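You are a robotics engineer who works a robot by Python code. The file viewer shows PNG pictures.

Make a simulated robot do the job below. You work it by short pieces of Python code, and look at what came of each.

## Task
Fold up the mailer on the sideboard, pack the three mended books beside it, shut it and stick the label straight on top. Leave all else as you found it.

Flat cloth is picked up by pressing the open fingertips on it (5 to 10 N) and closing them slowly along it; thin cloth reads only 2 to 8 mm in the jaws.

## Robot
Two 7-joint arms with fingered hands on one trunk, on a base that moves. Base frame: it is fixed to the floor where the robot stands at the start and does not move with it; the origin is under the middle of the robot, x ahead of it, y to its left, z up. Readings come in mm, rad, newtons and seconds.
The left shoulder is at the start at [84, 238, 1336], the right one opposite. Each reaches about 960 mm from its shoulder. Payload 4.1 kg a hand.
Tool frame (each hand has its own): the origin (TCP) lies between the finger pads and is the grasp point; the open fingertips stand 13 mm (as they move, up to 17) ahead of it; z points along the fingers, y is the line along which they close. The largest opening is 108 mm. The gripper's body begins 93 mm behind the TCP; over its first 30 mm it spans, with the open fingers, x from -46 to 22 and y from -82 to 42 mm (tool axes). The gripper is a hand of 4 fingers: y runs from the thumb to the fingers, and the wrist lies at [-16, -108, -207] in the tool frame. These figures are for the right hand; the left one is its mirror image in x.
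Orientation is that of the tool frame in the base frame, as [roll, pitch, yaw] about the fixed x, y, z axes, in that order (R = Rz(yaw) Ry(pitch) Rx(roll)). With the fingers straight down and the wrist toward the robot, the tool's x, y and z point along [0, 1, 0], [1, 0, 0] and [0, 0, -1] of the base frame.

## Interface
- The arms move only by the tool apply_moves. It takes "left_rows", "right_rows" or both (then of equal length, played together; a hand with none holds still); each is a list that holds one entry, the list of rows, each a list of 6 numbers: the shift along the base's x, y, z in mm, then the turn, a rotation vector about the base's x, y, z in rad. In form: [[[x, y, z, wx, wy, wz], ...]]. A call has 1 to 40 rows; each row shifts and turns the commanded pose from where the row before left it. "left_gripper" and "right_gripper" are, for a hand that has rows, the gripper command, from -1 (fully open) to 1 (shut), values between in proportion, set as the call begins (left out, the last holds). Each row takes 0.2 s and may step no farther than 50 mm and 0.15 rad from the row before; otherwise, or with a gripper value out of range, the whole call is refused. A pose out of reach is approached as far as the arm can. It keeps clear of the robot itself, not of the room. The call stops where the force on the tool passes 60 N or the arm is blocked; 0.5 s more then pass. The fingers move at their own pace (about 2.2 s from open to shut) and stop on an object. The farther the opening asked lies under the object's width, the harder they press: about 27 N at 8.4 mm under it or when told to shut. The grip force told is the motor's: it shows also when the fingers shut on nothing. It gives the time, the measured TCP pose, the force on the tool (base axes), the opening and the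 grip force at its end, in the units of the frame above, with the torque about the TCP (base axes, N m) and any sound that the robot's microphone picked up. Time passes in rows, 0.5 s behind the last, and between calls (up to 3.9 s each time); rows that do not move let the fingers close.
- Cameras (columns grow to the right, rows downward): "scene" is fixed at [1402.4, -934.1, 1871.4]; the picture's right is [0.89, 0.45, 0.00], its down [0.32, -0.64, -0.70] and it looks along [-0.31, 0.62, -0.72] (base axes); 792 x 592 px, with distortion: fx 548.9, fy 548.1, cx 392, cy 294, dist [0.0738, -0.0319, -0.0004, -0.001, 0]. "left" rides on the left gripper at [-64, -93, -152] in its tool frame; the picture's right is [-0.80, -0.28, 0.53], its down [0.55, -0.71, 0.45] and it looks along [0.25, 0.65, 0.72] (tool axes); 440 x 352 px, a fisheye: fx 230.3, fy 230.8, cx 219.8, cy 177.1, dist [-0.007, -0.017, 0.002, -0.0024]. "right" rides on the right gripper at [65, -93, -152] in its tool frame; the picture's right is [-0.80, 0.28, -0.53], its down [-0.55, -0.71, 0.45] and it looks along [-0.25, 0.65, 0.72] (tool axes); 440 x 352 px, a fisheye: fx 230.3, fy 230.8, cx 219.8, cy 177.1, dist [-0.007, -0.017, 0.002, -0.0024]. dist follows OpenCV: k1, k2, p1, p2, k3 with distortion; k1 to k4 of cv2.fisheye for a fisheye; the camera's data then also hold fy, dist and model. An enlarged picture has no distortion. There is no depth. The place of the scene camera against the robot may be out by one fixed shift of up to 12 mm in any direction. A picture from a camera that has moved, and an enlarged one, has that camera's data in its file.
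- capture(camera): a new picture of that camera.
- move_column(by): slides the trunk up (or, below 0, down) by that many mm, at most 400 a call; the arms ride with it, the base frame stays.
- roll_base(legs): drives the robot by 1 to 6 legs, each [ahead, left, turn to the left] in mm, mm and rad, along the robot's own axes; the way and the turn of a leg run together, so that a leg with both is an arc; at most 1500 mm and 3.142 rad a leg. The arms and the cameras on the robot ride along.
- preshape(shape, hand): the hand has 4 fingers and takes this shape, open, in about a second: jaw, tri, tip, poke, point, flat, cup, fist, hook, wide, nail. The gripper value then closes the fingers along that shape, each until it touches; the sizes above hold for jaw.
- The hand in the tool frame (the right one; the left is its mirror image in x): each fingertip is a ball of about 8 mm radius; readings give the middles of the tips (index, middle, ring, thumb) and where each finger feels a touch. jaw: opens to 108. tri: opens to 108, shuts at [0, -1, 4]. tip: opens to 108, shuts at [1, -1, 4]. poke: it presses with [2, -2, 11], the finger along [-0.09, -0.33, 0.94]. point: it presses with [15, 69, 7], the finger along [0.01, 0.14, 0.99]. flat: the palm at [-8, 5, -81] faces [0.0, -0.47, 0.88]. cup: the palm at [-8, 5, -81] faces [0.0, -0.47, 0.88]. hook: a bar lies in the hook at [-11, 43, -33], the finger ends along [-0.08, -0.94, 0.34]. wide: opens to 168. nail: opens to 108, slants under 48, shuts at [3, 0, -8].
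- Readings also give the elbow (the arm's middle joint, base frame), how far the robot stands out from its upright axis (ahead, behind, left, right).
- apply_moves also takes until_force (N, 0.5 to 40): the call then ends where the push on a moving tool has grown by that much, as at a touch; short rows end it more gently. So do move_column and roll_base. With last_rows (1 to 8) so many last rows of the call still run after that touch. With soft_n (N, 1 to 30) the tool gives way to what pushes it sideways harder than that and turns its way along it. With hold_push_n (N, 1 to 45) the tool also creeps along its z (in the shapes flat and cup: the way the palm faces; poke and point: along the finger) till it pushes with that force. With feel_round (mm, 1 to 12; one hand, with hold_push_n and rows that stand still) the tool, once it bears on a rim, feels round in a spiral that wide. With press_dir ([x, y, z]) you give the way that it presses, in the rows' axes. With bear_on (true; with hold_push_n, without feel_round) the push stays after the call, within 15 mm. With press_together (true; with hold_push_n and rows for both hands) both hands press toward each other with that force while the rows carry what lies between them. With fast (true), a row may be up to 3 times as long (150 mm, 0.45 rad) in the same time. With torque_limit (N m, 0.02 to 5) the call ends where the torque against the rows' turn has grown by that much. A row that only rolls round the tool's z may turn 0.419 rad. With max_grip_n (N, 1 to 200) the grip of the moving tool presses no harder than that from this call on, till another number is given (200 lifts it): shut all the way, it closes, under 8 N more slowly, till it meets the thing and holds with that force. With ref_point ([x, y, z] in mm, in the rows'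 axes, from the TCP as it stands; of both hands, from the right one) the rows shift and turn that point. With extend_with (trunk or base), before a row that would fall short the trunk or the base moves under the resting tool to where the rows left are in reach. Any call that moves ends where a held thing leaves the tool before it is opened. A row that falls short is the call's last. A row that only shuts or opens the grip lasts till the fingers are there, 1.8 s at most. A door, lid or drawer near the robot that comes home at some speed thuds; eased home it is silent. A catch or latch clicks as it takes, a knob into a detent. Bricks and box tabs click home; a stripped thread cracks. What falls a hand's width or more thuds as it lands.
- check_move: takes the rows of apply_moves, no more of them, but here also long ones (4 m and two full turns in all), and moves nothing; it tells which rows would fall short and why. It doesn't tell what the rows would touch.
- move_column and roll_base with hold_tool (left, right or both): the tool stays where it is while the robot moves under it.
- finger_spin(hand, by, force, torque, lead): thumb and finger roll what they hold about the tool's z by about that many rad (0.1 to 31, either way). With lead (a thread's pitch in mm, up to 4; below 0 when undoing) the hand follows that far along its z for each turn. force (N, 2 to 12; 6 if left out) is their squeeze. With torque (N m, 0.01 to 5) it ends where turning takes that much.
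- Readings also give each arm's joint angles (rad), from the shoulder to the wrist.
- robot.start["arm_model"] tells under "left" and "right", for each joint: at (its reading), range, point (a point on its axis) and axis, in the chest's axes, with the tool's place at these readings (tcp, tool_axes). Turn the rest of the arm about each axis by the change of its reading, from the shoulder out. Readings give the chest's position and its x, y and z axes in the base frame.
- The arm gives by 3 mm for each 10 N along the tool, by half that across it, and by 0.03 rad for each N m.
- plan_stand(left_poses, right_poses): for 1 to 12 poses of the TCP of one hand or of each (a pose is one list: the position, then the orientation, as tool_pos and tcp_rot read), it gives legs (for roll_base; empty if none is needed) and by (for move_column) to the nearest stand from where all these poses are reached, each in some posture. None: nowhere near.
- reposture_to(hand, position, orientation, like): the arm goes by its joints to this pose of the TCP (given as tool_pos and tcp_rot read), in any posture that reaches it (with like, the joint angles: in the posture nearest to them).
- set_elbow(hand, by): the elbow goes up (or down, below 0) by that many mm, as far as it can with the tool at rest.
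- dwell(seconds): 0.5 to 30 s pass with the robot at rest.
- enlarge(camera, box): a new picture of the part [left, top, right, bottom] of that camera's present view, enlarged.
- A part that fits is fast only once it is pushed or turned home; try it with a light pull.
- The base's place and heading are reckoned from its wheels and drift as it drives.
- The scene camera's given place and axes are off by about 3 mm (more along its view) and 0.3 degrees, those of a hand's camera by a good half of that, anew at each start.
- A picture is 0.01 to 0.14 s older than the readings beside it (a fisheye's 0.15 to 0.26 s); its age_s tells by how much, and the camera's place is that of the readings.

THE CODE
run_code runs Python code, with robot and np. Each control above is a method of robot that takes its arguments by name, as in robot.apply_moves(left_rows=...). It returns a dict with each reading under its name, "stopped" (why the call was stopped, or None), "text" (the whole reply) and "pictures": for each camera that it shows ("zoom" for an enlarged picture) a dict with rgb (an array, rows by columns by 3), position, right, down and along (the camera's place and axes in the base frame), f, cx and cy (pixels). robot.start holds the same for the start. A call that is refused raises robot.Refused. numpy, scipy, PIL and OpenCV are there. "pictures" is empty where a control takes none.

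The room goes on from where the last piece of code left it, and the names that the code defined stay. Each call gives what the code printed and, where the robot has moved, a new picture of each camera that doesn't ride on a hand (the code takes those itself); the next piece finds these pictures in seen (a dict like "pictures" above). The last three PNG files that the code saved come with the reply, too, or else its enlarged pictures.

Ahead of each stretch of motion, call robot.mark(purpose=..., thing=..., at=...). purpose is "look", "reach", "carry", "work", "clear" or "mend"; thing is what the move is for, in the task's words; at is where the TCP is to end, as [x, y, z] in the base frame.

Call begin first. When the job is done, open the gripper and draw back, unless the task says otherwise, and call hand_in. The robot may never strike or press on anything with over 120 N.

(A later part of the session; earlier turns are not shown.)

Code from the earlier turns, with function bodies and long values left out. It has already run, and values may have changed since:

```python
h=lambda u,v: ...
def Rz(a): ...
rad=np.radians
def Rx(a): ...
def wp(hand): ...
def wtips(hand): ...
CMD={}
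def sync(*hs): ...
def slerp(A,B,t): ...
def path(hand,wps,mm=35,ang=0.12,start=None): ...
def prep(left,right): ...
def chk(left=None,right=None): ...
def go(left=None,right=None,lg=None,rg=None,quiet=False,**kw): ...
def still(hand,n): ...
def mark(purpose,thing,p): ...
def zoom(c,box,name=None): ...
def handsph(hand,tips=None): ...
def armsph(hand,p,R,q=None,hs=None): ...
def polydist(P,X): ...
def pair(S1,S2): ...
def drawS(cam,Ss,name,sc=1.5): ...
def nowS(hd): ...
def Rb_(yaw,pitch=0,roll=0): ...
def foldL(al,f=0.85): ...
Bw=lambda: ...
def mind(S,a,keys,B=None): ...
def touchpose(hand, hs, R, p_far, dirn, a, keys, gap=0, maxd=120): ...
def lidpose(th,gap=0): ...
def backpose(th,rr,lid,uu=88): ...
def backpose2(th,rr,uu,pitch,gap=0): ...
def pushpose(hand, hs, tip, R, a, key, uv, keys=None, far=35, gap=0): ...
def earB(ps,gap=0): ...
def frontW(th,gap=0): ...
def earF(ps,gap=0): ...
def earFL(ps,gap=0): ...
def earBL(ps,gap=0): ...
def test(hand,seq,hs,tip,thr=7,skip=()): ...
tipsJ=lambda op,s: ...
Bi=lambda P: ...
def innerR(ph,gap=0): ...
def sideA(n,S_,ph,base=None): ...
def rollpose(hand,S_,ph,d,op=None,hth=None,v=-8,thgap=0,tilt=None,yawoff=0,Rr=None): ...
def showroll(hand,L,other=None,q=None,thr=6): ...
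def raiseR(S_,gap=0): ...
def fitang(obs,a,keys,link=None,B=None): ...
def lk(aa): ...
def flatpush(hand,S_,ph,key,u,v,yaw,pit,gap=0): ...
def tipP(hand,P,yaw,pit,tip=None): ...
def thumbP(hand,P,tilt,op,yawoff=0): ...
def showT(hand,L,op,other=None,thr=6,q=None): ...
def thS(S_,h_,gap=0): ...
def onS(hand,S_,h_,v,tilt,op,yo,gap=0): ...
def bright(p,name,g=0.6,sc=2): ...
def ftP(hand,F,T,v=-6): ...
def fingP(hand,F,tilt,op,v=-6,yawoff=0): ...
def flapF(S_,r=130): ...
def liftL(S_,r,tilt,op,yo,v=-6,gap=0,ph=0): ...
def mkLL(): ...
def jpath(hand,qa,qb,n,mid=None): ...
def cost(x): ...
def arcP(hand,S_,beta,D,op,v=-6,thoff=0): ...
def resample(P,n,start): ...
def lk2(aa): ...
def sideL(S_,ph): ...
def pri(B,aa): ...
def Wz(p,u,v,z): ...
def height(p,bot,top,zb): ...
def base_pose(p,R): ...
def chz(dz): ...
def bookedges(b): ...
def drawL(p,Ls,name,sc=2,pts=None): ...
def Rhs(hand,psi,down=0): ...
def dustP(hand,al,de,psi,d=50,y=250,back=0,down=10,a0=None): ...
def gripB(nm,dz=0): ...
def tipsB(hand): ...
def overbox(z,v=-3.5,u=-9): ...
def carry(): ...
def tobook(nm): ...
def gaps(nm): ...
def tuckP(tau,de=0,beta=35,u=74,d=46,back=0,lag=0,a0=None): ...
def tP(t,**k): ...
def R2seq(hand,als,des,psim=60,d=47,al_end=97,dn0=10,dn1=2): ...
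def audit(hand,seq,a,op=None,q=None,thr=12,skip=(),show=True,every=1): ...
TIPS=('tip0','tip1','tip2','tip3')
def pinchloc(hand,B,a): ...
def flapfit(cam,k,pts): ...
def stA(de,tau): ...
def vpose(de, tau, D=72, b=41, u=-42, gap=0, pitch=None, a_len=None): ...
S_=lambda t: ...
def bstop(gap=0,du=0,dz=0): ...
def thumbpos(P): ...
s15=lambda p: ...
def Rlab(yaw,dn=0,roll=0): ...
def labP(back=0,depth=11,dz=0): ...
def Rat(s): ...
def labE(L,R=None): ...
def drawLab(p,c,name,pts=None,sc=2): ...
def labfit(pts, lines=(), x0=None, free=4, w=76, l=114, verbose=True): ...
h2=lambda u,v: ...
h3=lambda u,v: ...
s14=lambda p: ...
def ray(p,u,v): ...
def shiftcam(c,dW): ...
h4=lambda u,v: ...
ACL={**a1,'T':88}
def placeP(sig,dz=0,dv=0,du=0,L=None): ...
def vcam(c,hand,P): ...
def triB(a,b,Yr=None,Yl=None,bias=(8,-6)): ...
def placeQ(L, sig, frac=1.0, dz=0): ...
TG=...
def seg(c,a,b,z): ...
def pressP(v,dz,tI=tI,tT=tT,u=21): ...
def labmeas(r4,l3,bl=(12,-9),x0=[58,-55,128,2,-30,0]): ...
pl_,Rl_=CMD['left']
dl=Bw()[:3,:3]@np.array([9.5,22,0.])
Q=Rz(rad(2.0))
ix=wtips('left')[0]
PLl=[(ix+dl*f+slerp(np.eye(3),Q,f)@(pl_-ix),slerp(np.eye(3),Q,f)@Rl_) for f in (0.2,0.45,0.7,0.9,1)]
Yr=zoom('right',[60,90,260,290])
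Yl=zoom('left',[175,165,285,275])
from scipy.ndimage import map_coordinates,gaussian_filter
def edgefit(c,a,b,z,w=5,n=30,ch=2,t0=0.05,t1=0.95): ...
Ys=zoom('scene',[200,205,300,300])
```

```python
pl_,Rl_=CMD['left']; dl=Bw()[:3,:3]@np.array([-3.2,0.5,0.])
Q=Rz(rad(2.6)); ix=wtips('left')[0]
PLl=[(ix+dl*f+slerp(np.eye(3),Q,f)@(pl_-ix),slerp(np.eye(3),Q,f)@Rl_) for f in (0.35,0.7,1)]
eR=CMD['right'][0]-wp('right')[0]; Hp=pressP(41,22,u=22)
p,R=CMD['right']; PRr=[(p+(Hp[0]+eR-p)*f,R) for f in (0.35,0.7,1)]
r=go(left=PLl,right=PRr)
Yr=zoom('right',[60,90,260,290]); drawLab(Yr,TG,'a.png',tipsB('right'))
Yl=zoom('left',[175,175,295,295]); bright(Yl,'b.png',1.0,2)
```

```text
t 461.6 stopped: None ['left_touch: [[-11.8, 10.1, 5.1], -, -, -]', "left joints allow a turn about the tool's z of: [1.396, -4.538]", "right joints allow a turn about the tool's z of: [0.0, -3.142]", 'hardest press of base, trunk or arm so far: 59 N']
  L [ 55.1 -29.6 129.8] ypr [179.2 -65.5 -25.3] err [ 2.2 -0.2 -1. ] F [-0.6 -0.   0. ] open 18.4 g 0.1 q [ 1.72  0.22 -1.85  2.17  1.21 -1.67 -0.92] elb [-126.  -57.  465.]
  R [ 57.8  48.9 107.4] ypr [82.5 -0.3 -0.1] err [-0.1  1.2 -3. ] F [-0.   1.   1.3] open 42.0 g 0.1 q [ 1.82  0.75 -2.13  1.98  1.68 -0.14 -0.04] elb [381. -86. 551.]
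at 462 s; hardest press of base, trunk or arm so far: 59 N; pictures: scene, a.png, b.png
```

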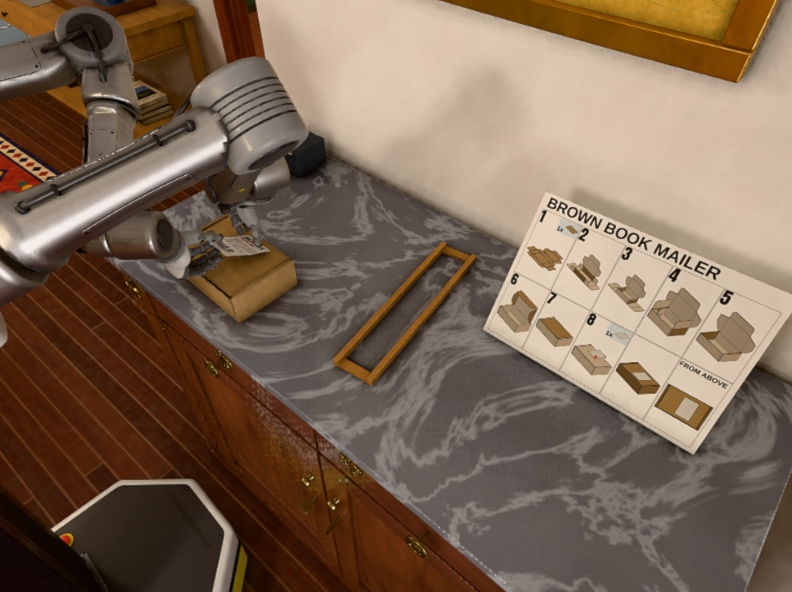

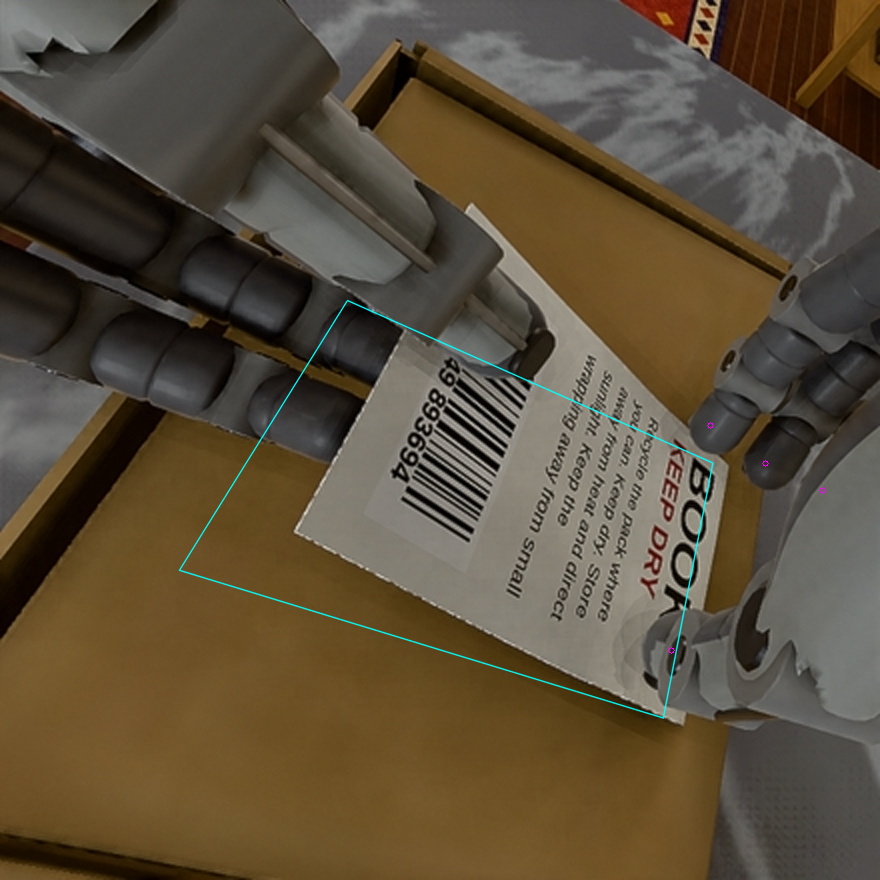

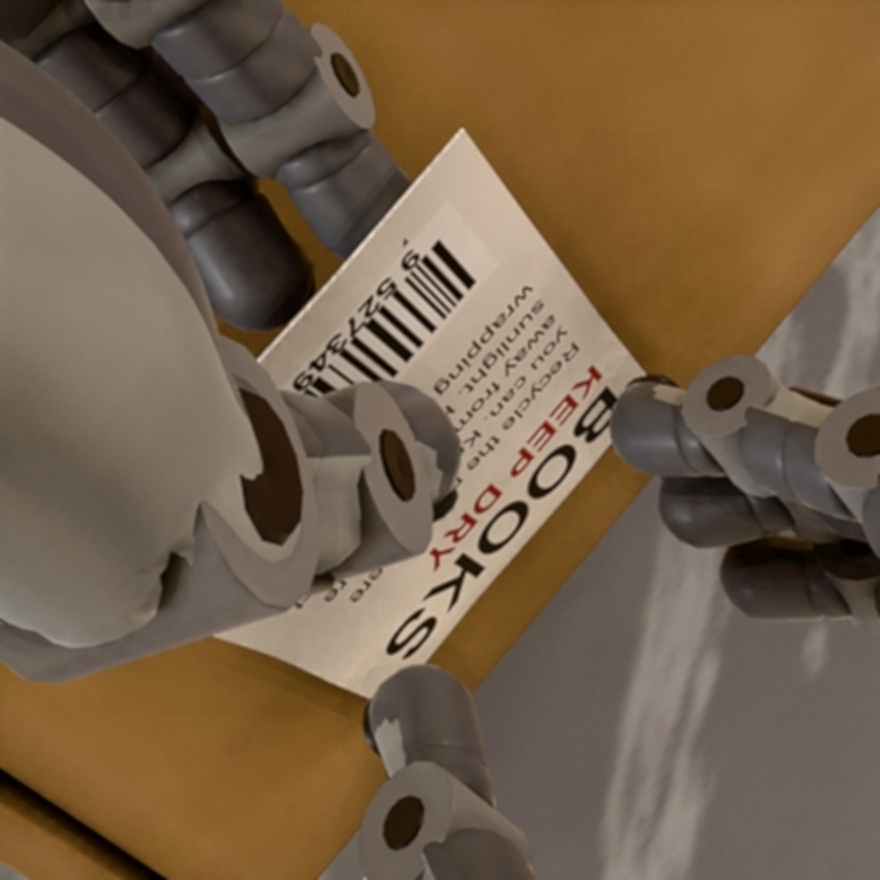

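```python
print('R far',edgefit(Yr,(728,466),(703,605),73.5),seg(Yr,(729,462),(683,725),73.5))
print('R lid',edgefit(Yr,(760,500),(752,570),73,ch=3,n=15),edgefit(Yr,(728,730),(707,878),73,ch=3))
print('L far',edgefit(Yl,(612,452),(430,660),73.5),'lid',edgefit(Yl,(645,480),(478,690),73,ch=3),edgefit(Yl,(878,208),(762,348),73,ch=3))
print(Bi(wtips('right')).round(1),Bi(wtips('left')).round(1))
```

```text
R far (array([ 6.3, 65. ]), -0.1, 0.08, 27) (array([-19.5,  64.9]), array([59.4, 65.2]), 0.2)
R lid (array([ 0.2, 79.3]), 0.43, 0.13, 15) (array([73.9, 79.2]), -0.15, 0.09, 29)
L far (array([24.7, 62.3]), -0.36, 0.08, 28) lid (array([25.5, 75.9]), 0.54, 0.04, 28) (array([-53.1,  75.3]), 0.4, 0.04, 26)
[[ -8.3  41.5 103. ]
 [ -4.6  60.  103.2]
 [ -2.1  77.5 107. ]
 [ 52.2  42.8 103.4]] [[  2.5 -35.3 118.3]
 [ 18.9 -35.4 110.1]
 [ 35.7 -40.2 104.2]
 [ 23.8 -23.2 141.8]]
at 462 s; hardest press of base, trunk or arm so far: 59 N; pictures: none, as the robot has not moved
```

```python
mark('work','label',pressP(42,0)[0])
p,R=CMD['right']; PRr=[(p+[0,0,-z],R) for z in (4,8,11.5,14.5,17,19,21,23,25)]
p0,R0_=CMD['left']; PLl=[(p0+np.array([0,0,-4.])*min(1,max(0,(i-1)/4)),R0_) for i in range(len(PRr))]
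r=go(left=PLl,right=PRr,until_force=5)
r=go(right=still('right',6),hold_push_n=10,bear_on=True)
Yr=zoom('right',[60,90,260,290]); drawLab(Yr,TG,'a.png',tipsB('right'))
Yl=zoom('left',[175,175,295,295]); bright(Yl,'b.png',1.0,2)
Ys=zoom('scene',[200,205,300,300]); bright(Ys,'c.png',1.2,1.4)
print(Bi(wtips('right')).round(1))
```

```text
t 464.1 stopped: stopped in row 9 (right hand): the force on the tool changed by as much as was asked; the commanded pose now lies on the row's line, as far along as the tool got ['left_touch: [[-14.0, 14.9, 12.7], -, -, -]', 'right_touch: [[13.6, 29.0, 12.8], [-8.1, 27.8, 13.0], -, -]', "left joints allow a turn about the tool's z of: [1.396, -4.538]", "right joints allow a turn about the tool's z of: [0.0, 0.0]", 'hardest press of base, trunk or arm so far: 59 N', "stopped in row 9 (right hand): the force on the tool changed by as much as was asked; the commanded pose now lies on the row's line, as far along as the tool got"]
  L [ 53.6 -29.4 126.2] ypr [179.1 -65.5 -25.3] err [0. 0. 0.] F [0.4 0.4 0.3] open 17.0 g 0.1 q [ 1.71  0.22 -1.85  2.16  1.21 -1.67 -0.92] elb [-125.  -58.  462.]
  R [57.1 48.1 87. ] ypr [82.6 -0.2 -0.1] err [0. 0. 0.] F [-1.2  0.7  1.9] open 43.4 g 0.0 q [ 1.83  0.7  -2.21  1.96  1.6  -0.05  0.04] elb [366. -80. 547.]
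t 465.7 stopped: None ['left_mean force: [0.01, -0.01, -0.12]', 'right_mean force: [-0.19, 0.43, 9.3]', 'right_still pressing with: 10', 'right_touch: [[9.5, 29.4, 13.0], [-9.3, 25.7, 13.3], -, [0.9, -32.3, 13.4]]', "right joints allow a turn about the tool's z of: [0.0, 0.0]", 'hardest press of base, trunk or arm so far: 59 N']
  R [56.7 47.9 86.6] ypr [82.6 -0.  -0.1] err [0. 0. 0.] F [ 1.   1.1 10.8] open 40.5 g 0.0 q [ 1.83  0.7  -2.22  1.96  1.58 -0.04  0.07] elb [364. -79. 549.]
[[-7.9 39.7 81.6]
 [-5.4 58.4 81.8]
 [-3.2 76.5 86.3]
 [50.1 41.6 83.3]]
at 466 s; hardest press of base, trunk or arm so far: 59 N; pictures: scene, a.png, b.png, c.png
```

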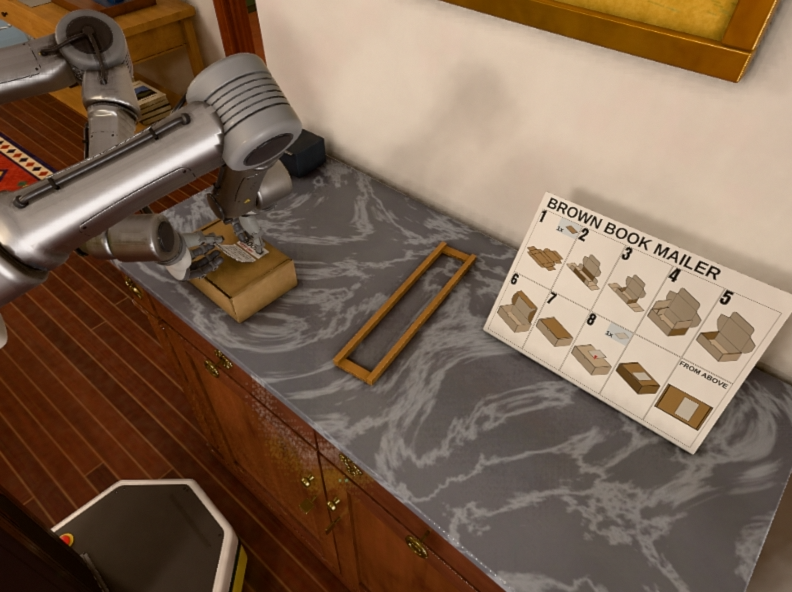

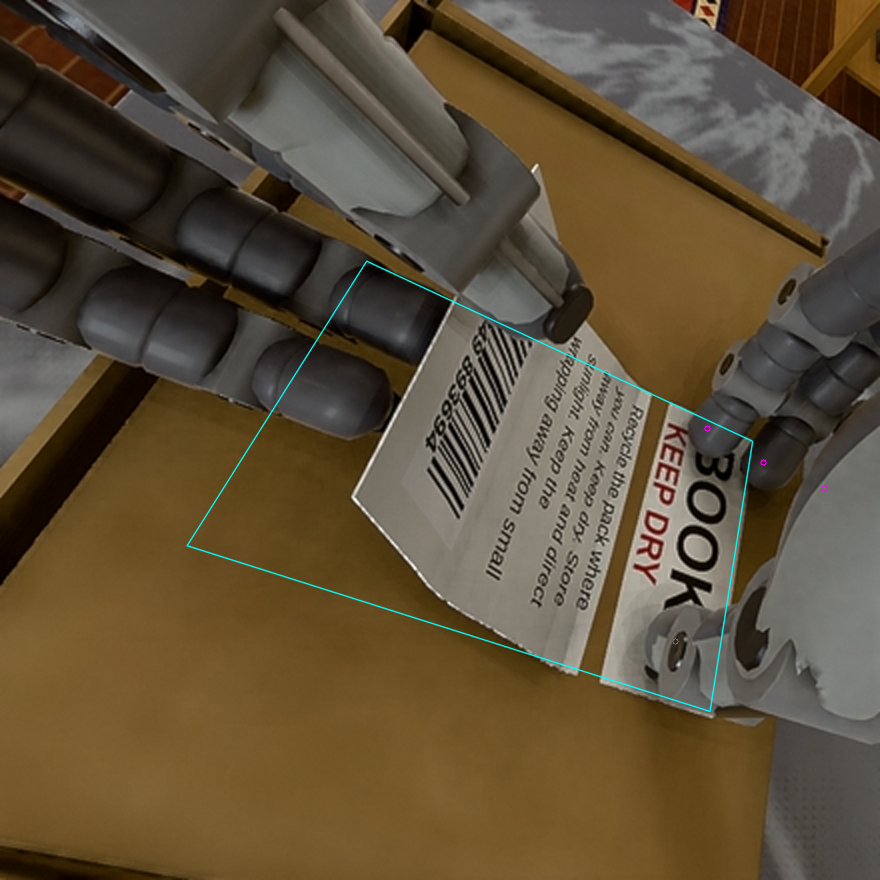

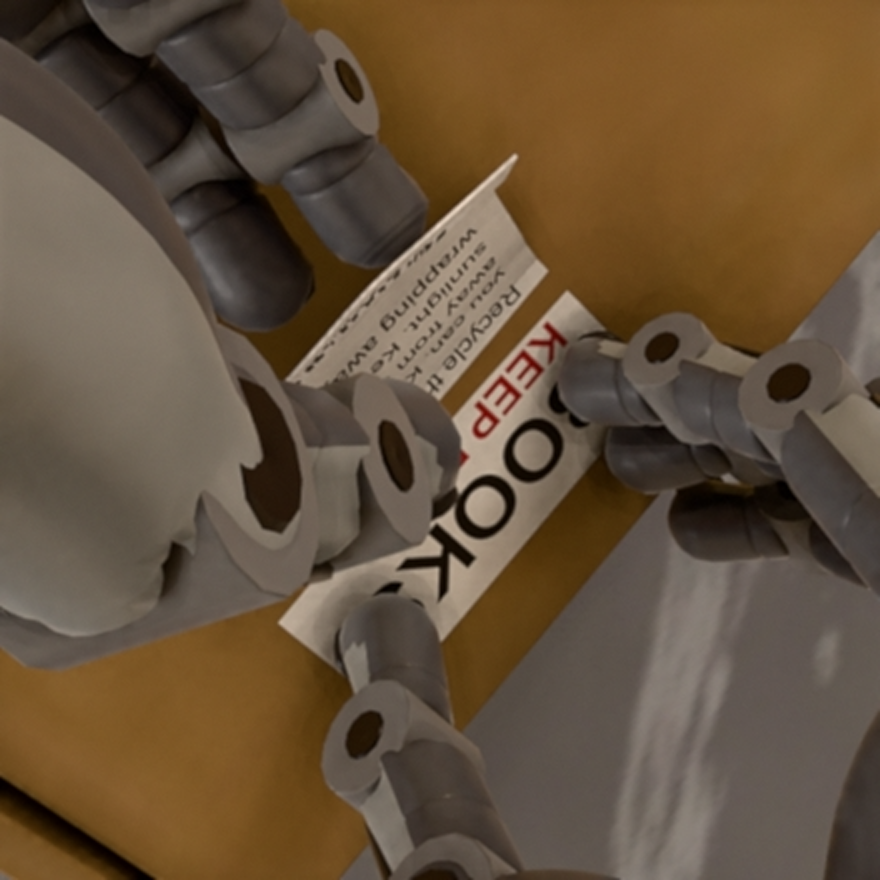

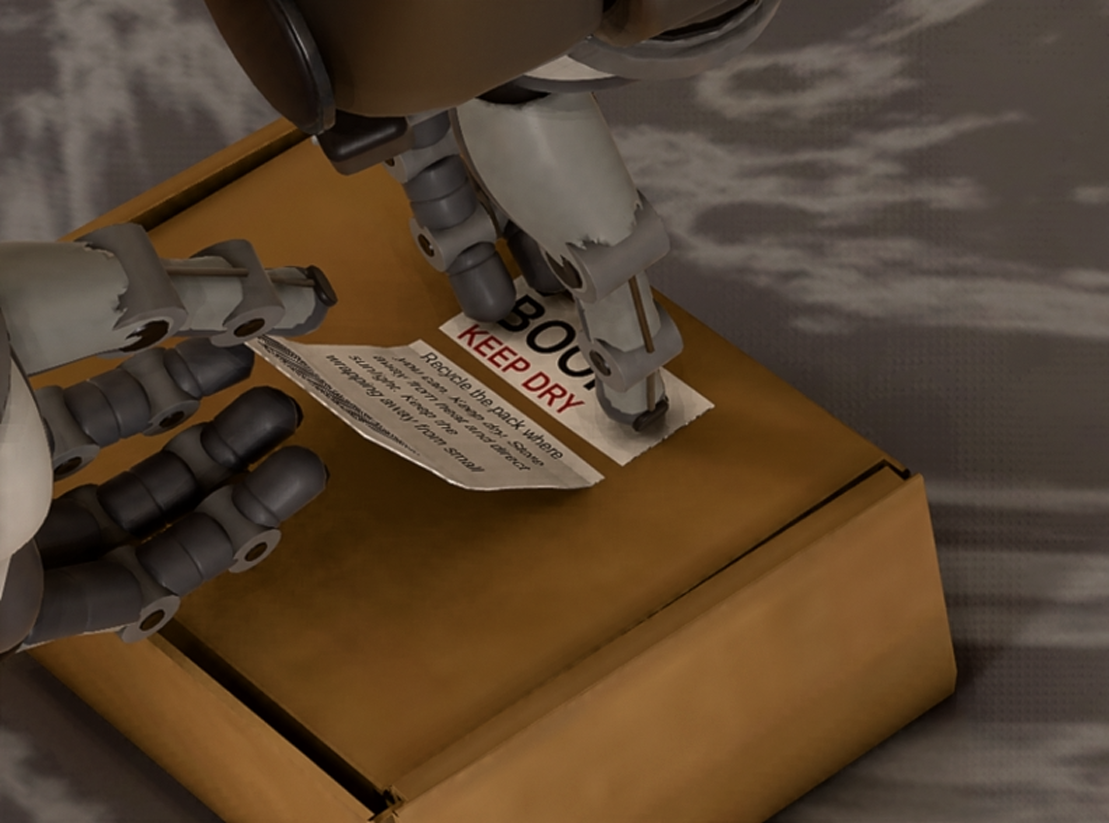

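```python
p,R=CMD['left']
PLl=path('left',[(p+[0,-12,0.5],R,6),(p+[-2,-30,2],R,9),(p+[-4,-54,6],R,12)])
qs=audit('left',PLl,ACL,thr=12,every=2)
c=chk(left=PLl)
if 'every row is in reach' in c['text']:
    mark('clear','label',PLl[-1][0])
    r=go(left=PLl)
    Yr=zoom('right',[60,90,260,290]); drawLab(Yr,TG,'a.png',tipsB('right'))
    Yl=zoom('left',[150,120,350,320]); bright(Yl,'b.png',1.0,2)
    Ys=zoom('scene',[185,205,300,305]); bright(Ys,'c.png',1.2,1.4)
```

```text
0 [ 15. -37. 126.] [ 1.77  0.2  -1.89  2.16  1.24 -1.6  -0.91] arm-table 232 f2-F:10 f1-F:11
2 [ 15. -45. 126.] [ 1.84  0.18 -1.93  2.18  1.27 -1.53 -0.86] arm-table 232 f2-F:9
4 [ 13. -57. 127.] [ 1.88  0.15 -1.95  2.2   1.29 -1.49 -0.82] arm-table 234 f2-F:10
6 [ 12. -71. 129.] [ 1.91  0.13 -1.95  2.24  1.31 -1.48 -0.77] arm-table 238 
8 [ 10. -86. 132.] [ 1.94  0.11 -1.95  2.27  1.33 -1.47 -0.72] arm-table 243 
left least arm-table 232
check 9 rows: every row is in reach
left fingertips at the last pose, as now bent (base frame): [[660.0, -397.0, 1133.0], [675.0, -404.0, 1125.0], [690.0, -413.0, 1118.0], [682.0, -393.0, 1156.0]]
t 468.7 stopped: None ['right_still pressing with: 10', 'right_touch: [-, [-9.2, 26.8, 12.9], -, [1.1, -32.8, 13.3]]', "left joints allow a turn about the tool's z of: [1.222, -4.538]", 'hardest press of base, trunk or arm so far: 59 N']
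  L [ 51.2 -84.4 131.2] ypr [179.2 -65.5 -25.3] err [ 1.7 -1.  -1. ] F [-0.4  0.1  0.6] open 15.0 g 0.0 q [ 1.72  0.17 -1.83  2.28  1.26 -1.73 -0.77] elb [-107.  -61.  457.]
at 469 s; hardest press of base, trunk or arm so far: 59 N; pictures: scene, a.png, b.png, c.png
```

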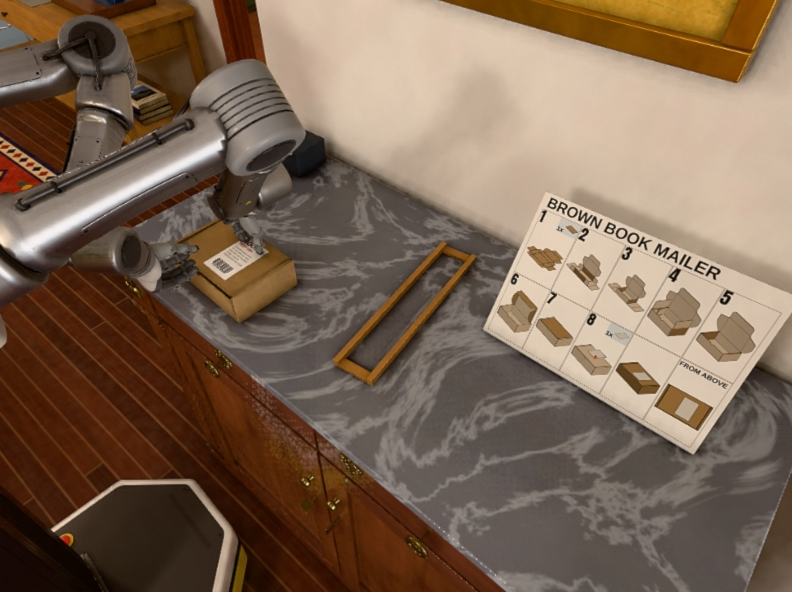

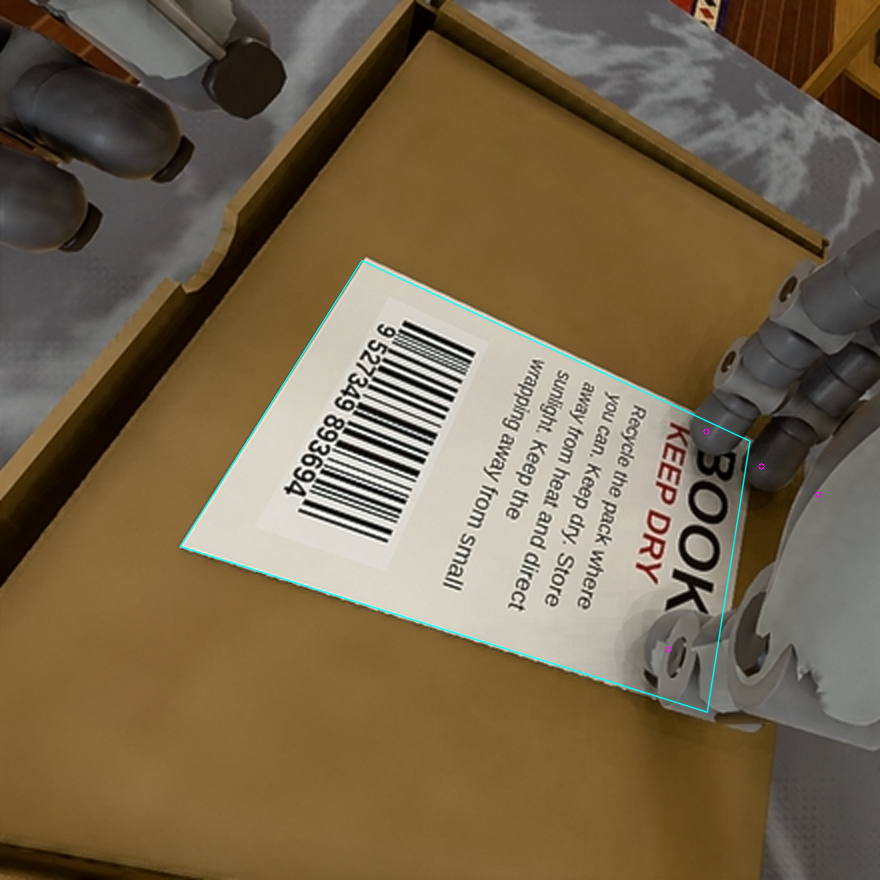

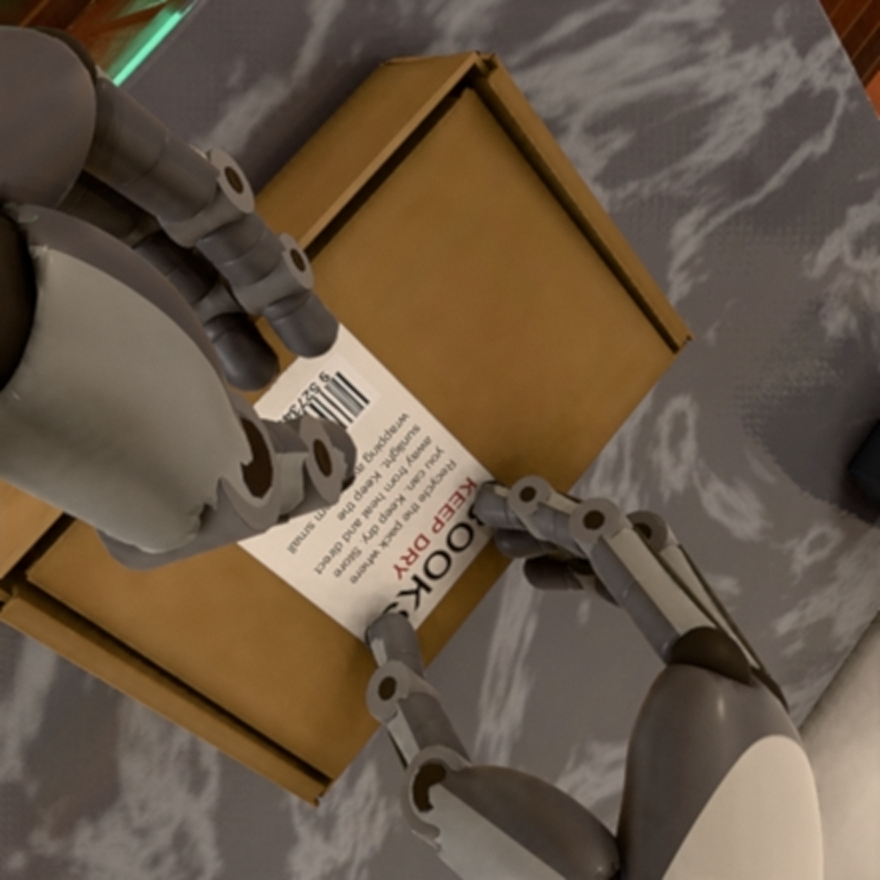

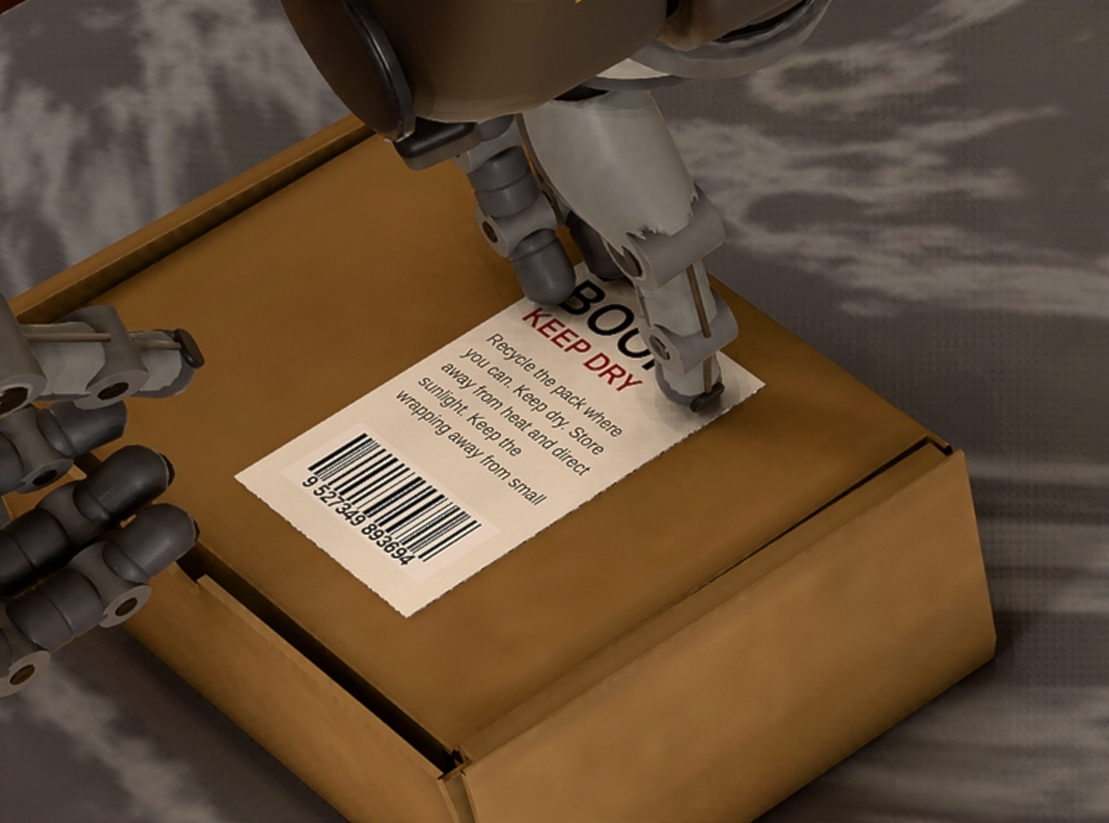

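```python
p,R=CMD['left']; Rk=Rlab(0,10)
PLk=path('left',[(p+[-25,2,28],slerp(R,Rk,.15),20),(np.array([-60,-25,180.]),slerp(R,Rk,.55)),(np.array([-165,60,195.]),Rk)],mm=34)
qs=audit('left',PLk,ACL,op=[min(105,16+9*i) for i in range(len(PLk))],thr=20,every=2); print([pair(armsph('left',*PLk[i],qs[i],handsph('left',tipsJ(min(105,16+9*i),-1))),nowS('right')) for i in range(0,len(PLk),2)])
_=chk(left=PLk)
sync('right'); p,R=CMD['right']
D=[(0,-26),(0,-55),(0,-85),(28,-79),(28,-20)]
seq=[(p+Bw()[:3,:3]@np.array([du,dv,dv*4/150]),R) for du,dv in D]
qs2=audit('right',seq,ACL,thr=0,skip=TIPS); Sk=armsph('left',*PLk[-1],qs[-1]); print([pair(armsph('right',*s,q),Sk) for s,q in zip(seq,qs2)])
```

```text
ik short [-60. -25. 180.] 7
  ik short [-86.  -4. 184.] 9
  ik short [-112.   18.  188.] 5
0 [ -3. -85. 146.] [ 1.82  0.21 -1.87  2.34  1.25 -1.63 -0.73] arm-table 258 
2 [-36. -69. 165.] [ 1.9   0.32 -1.97  2.45  1.13 -1.52 -0.66] arm-table 276 
4 [-77. -39. 175.] [ 2.39  0.13 -2.51  2.49  0.76 -0.85 -0.21] arm-table 278 
6 [-123.   -3.  183.] [ 2.18  0.44 -2.55  2.49  0.57 -1.04 -0.37] arm-table 280 
8 [-175.   41.  191.] [ 1.88  0.89 -2.39  2.49  0.37 -1.2  -0.73] arm-table 270 
9 [-200.   63.  194.] [ 1.73  1.06 -2.25  2.46  0.3  -1.18 -0.9 ] arm-table 263 
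left least arm-table 258
['tip3/palm:93', 'tip3/palm:81', 'tip3/f0:80', 'tip2/f0:78', 'tip2/f1:105']
check 10 rows: left hand would fall short: row 7, 8 (row 7: joint 3, 4 at its end (1 is at the shoulder); short by 34.0 mm and 0.052 rad; another posture of the arm reaches the last pose; with extend_with the robot looks for a place from which the rows are in reach)
left fingertips at the last pose, as now bent (base frame): [[511.0, -190.0, 1191.0], [527.0, -197.0, 1190.0], [543.0, -206.0, 1191.0], [520.0, -189.0, 1222.0]]
0 [22. 19. 83.] [ 1.67  0.81 -2.05  2.03  1.24 -0.2   0.28] arm-table 235 
1 [ 22. -10.  83.] [ 1.53  0.88 -1.91  2.12  1.09 -0.35  0.35] arm-table 232 
2 [ 22. -40.  82.] [ 1.43  0.92 -1.82  2.2   0.98 -0.46  0.41] arm-table 229 
3 [ 50. -34.  82.] [ 1.43  0.98 -1.82  2.21  1.07 -0.44  0.29] arm-table 233 
4 [50. 25. 83.] [ 1.53  0.91 -1.85  2.03  1.44 -0.37 -0.01] arm-table 235 
right least arm-table 229
['f1/f2:128', 'f1/f2:128', 'f1/f2:133', 'f1/f2:158', 'f1/f2:155']
at 469 s; hardest press of base, trunk or arm so far: 59 N; pictures: scene
```

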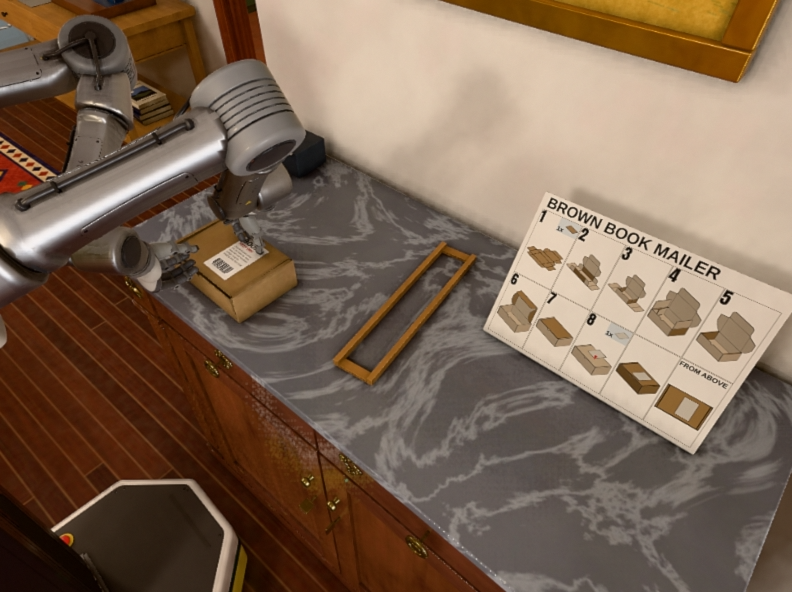

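```python
p,R=CMD['left']; Rk=Rlab(0,14)
PLk=path('left',[(p+[-22,8,24],slerp(R,Rk,.1),18),(np.array([-35,-22,165.]),slerp(R,Rk,.35)),(np.array([-105,45,172.]),slerp(R,Rk,.7)),(np.array([-175,105,190.]),Rk)],mm=34)
ops=[min(105,16+9*i) for i in range(len(PLk))]
qs=audit('left',PLk,ACL,op=ops,thr=25,every=2); print([pair(armsph('left',*PLk[i],qs[i],handsph('left',tipsJ(ops[i],-1))),nowS('right')) for i in range(0,len(PLk))])
_=chk(left=PLk)
```

```text
0 [ -1. -82. 144.] [ 1.81  0.21 -1.87  2.32  1.26 -1.62 -0.75] arm-table 255 
2 [-32. -59. 159.] [ 1.89  0.32 -1.96  2.4   1.17 -1.51 -0.73] arm-table 269 
4 [-73. -22. 164.] [ 1.85  0.5  -2.04  2.45  0.97 -1.47 -0.78] arm-table 275 
6 [-118.   24.  169.] [ 1.72  0.74 -2.05  2.45  0.74 -1.43 -0.92] arm-table 268 
8 [-163.   67.  178.] [ 1.58  0.96 -1.96  2.41  0.59 -1.33 -1.11] arm-table 264 
10 [-209.  109.  190.] [ 1.45  1.14 -1.83  2.34  0.53 -1.18 -1.27] arm-table 267 
left least arm-table 255
['tip3/palm:90', 'tip3/palm:83', 'tip3/palm:70', 'tip3/f0:61', 'tip3/f0:60', 'tip2/f0:57', 'tip2/f0:61', 'tip2/f1:74', 'tip2/f1:91', 'f2/f1:111', 'f2/f1:131']
check 11 rows: every row is in reach
left fingertips at the last pose, as now bent (base frame): [[516.0, -145.0, 1185.0], [533.0, -152.0, 1185.0], [549.0, -162.0, 1186.0], [526.0, -142.0, 1216.0]]
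at 469 s; hardest press of base, trunk or arm so far: 59 N; pictures: scene
```

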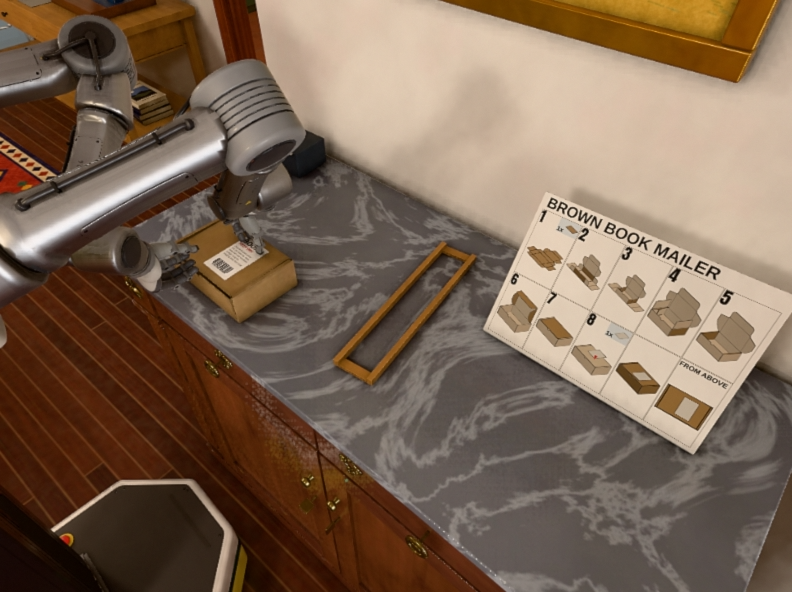

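```python
mark('clear','label',PLk[-1][0])
r=go(left=PLk,lg=-1)
def dab(du,dv,F=11,tilt=0):
    sync('right'); p,R=CMD['right']; d=Bw()[:3,:3]@np.array([du,dv,dv*4/150]); R2=Bw()[:3,:3]@Rx(rad(tilt))@Bw()[:3,:3].T@R
    n=max(2,int(np.ceil(np.linalg.norm(d)/18)))
    P=[(p+[0,0,6],R),(p+[0,0,11]+d*0.08,R)]+[(p+[0,0,11]+d*(0.08+0.92*(i+1)/n),slerp(R,R2,(i+1)/n)) for i in range(n)]+[(p+d+[0,0,6.5],R2),(p+d+[0,0,3],R2)]
    c=robot.check_move(**prep(None,P)[1])
    if 'every row is in reach' not in c['text']: print(c['text']); return None
    mark('work','label',p+d)
    go(right=P,quiet=True)
    r=go(right=still('right',4),hold_push_n=F,quiet=True)
    print(r['stopped'],[l for l in r['text'].split('\n') if l.startswith(('right_mean','right_touch','right_contact')) or 'leant' in l or 'sound' in l], Bi(wtips('right'))[[0,1,3]].round(0).tolist()); return r
r=dab(0,-26,tilt=1.3)
Yr=zoom('right',[60,110,260,310]); drawLab(Yr,TG,'a.png')
```

```text
t 472.1 stopped: None ['right_still pressing with: 10', 'right_touch: [-, [-8.9, 26.8, 12.0], -, -]', "left joints allow a turn about the tool's z of: [1.745, -2.967]", 'hardest press of base, trunk or arm so far: 59 N']
  L [-173.3  103.7  188.5] ypr [-179.8  -75.8   -0.1] err [ 1.7 -1.3 -1.5] F [-0.1  0.2  0.2] open 105.6 g 0.0 q [ 1.6   1.11 -2.01  2.35  0.5  -1.11 -1.15] elb [-448. -149.  508.]
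None ['right_contact_force: [0.4, -0.6, 13.3]', 'right_mean force: [0.67, 0.25, 9.37]', 'right_touch: [[11.9, 29.2, 13.1], [-14.0, 25.2, 13.6], -, [1.2, -33.6, 13.0]]'] [[-9.0, 14.0, 80.0], [-5.0, 32.0, 81.0], [51.0, 14.0, 82.0]]
at 475 s; hardest press of base, trunk or arm so far: 59 N; pictures: scene, a.png
```

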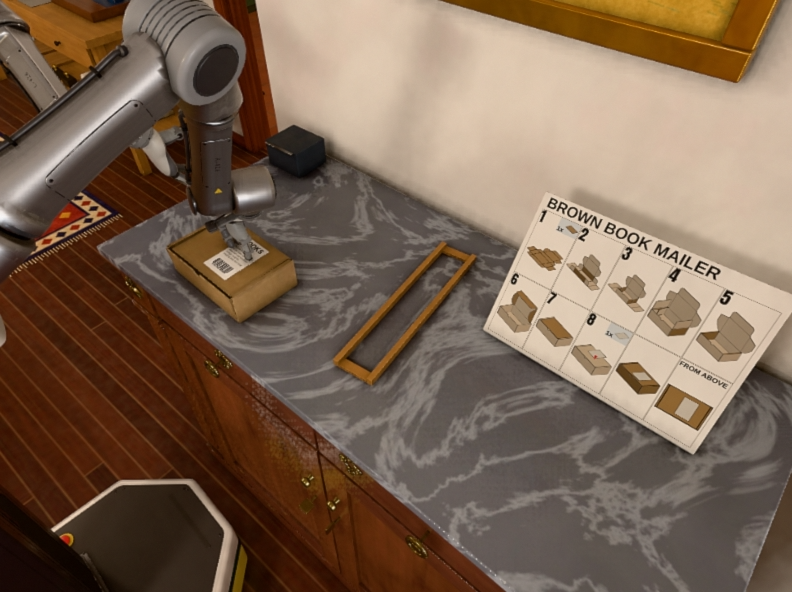

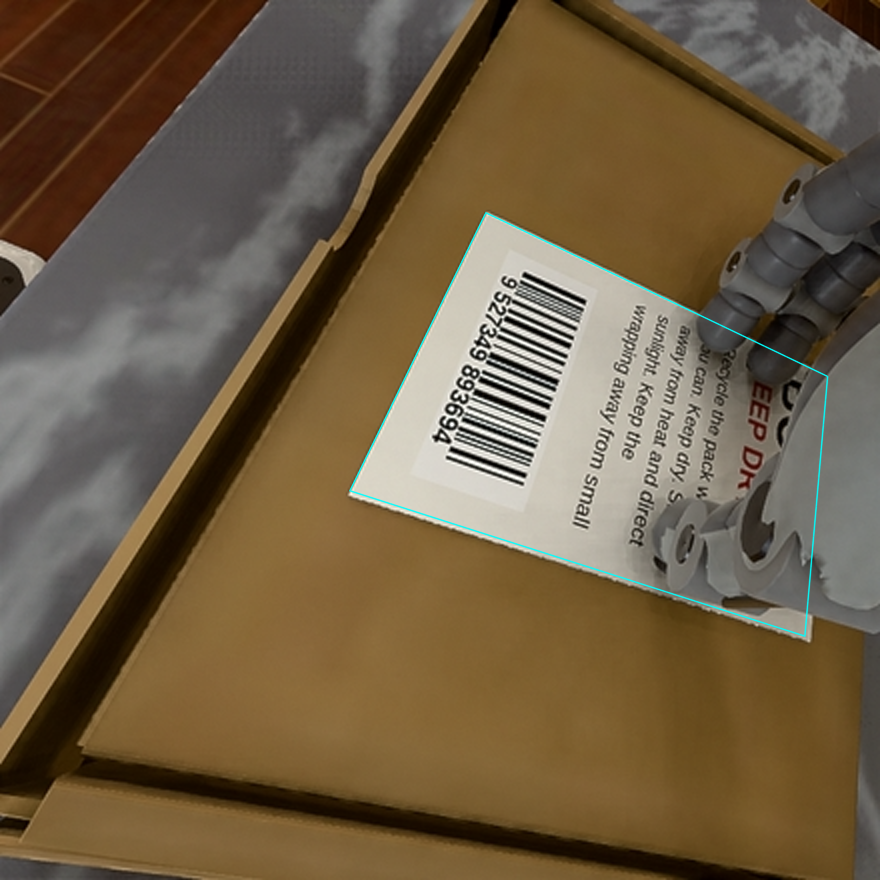

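```python
import inspect
print(CMD)
try:
    print(wp('right'))
except Exception as e: print(e)
print(TG)
Yr=zoom('right',[60,110,260,310]); drawLab(Yr,TG,'a.png')
```

```text
{'left': (array([-175.,  105.,  190.]), array([[ 1.  ,  0.  ,  0.  ],
       [ 0.  , -0.24,  0.97],
       [-0.  , -0.97, -0.24]])), 'right': (array([57.  , 20.59, 85.1 ]), array([[-0.13, -0.99, -0.  ],
       [-0.99,  0.13,  0.02],
       [-0.02,  0.01, -1.  ]]))}
(array([57.  , 20.59, 85.1 ]), array([[-0.13, -0.99, -0.  ],
       [-0.99,  0.13,  0.02],
       [-0.02,  0.01, -1.  ]]))
[array([ 21.77, -52.47,  69.98]), array([ 97.74, -50.12,  69.98]), array([94.22, 63.82, 73.02]), array([18.26, 61.48, 73.02])]
at 475 s; hardest press of base, trunk or arm so far: 59 N; pictures: a.png
```

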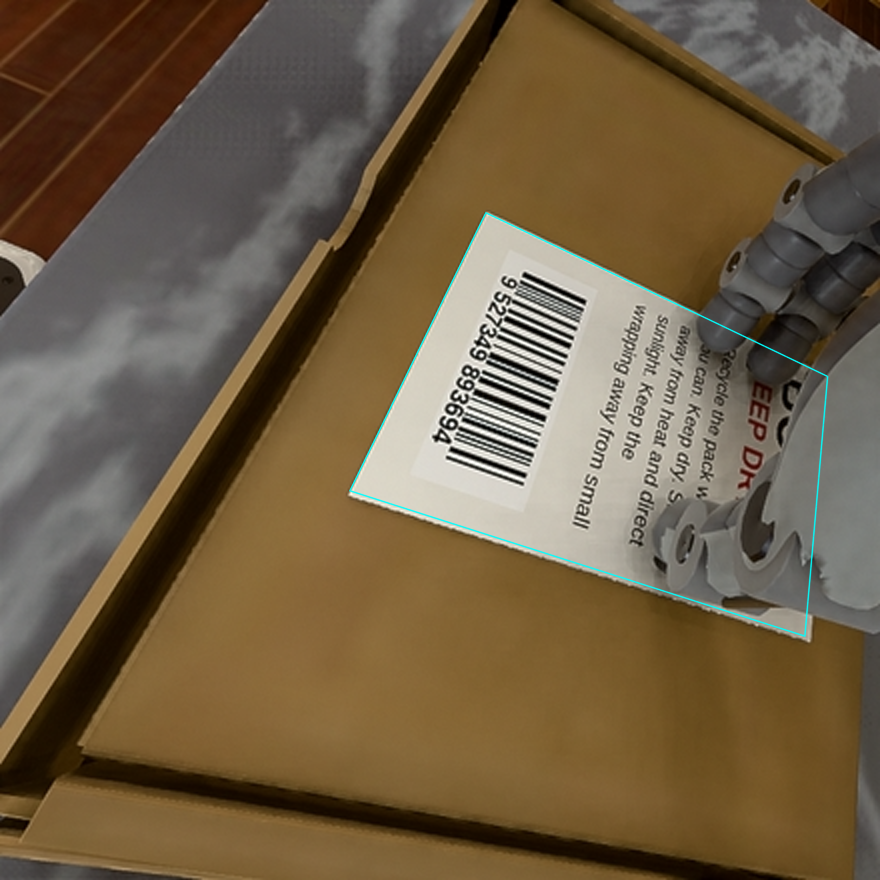

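```python
r=dab(0,-28)
if r is not None and not r['stopped']:
    r=dab(0,-29)
Yr=zoom('right',[60,110,260,310]); drawLab(Yr,TG,'a.png')
```

```text
None ['right_contact_force: [0.9, 0.4, 12.0]', 'right_mean force: [0.01, -0.42, 8.63]', 'right_touch: [[11.6, 29.0, 13.5], [-13.5, 26.4, 13.2], -, [0.8, -33.7, 12.7]]'] [[-9.0, -15.0, 79.0], [-6.0, 3.0, 80.0], [49.0, -14.0, 80.0]]
None ['right_contact_force: [0.3, -0.2, 10.7]', 'right_mean force: [0.48, -0.13, 9.39]', 'right_touch: [[12.3, 28.8, 12.9], [-13.6, 26.7, 13.5], -, [1.7, -32.9, 13.1]]'] [[-9.0, -44.0, 78.0], [-6.0, -25.0, 80.0], [49.0, -43.0, 80.0]]
at 480 s; hardest press of base, trunk or arm so far: 59 N; pictures: scene, a.png
```

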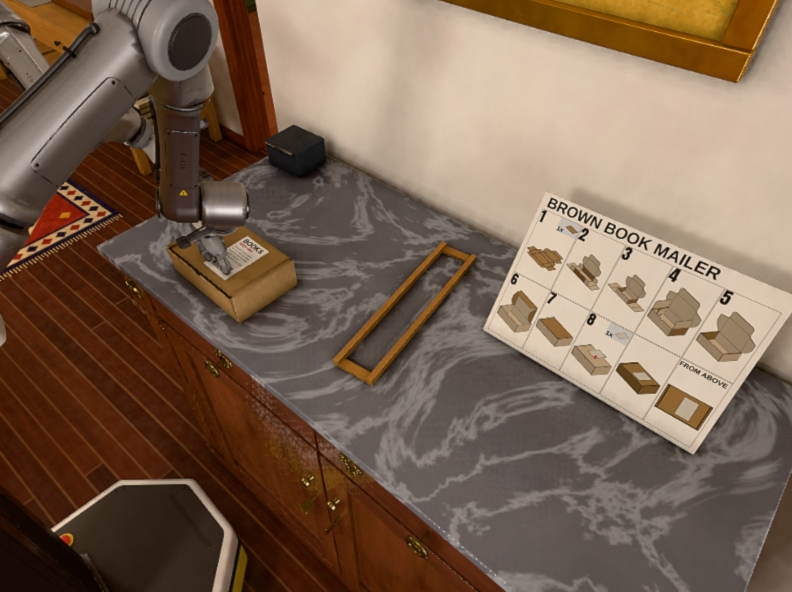

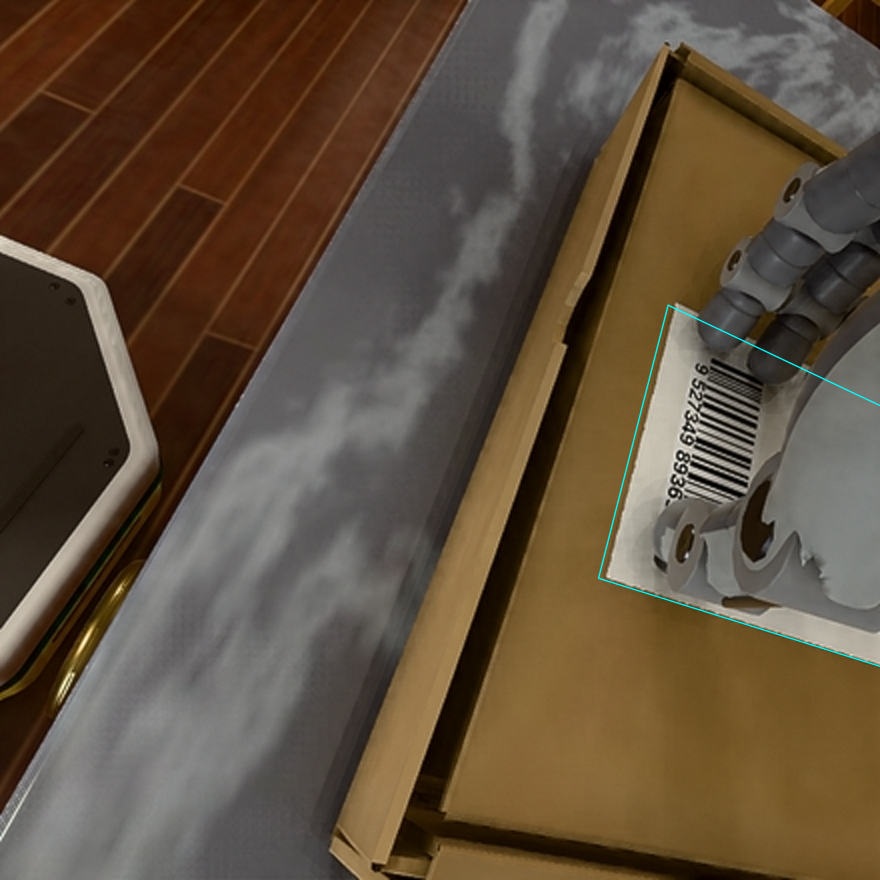

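```python
r=dab(28,6)
if r is not None and not r['stopped']:
    r=dab(0,58)
Yr=zoom('right',[60,110,260,310]); drawLab(Yr,TG,'a.png')
```

```text
None ['right_contact_force: [-1.0, -2.0, 9.8]', 'right_mean force: [-0.49, -0.37, 9.11]', 'right_touch: [[12.3, 29.5, 13.2], [-13.4, 25.6, 12.1], -, -]'] [[19.0, -37.0, 79.0], [22.0, -19.0, 80.0], [77.0, -36.0, 79.0]]
None ['right_contact_force: [0.8, 0.6, 12.0]', 'right_mean force: [0.37, 0.72, 8.97]', 'right_touch: [[11.8, 28.7, 13.1], [-14.5, 27.3, 13.1], -, -]'] [[18.0, 23.0, 81.0], [20.0, 41.0, 81.0], [76.0, 24.0, 81.0]]
at 486 s; hardest press of base, trunk or arm so far: 59 N; pictures: scene, a.png
```

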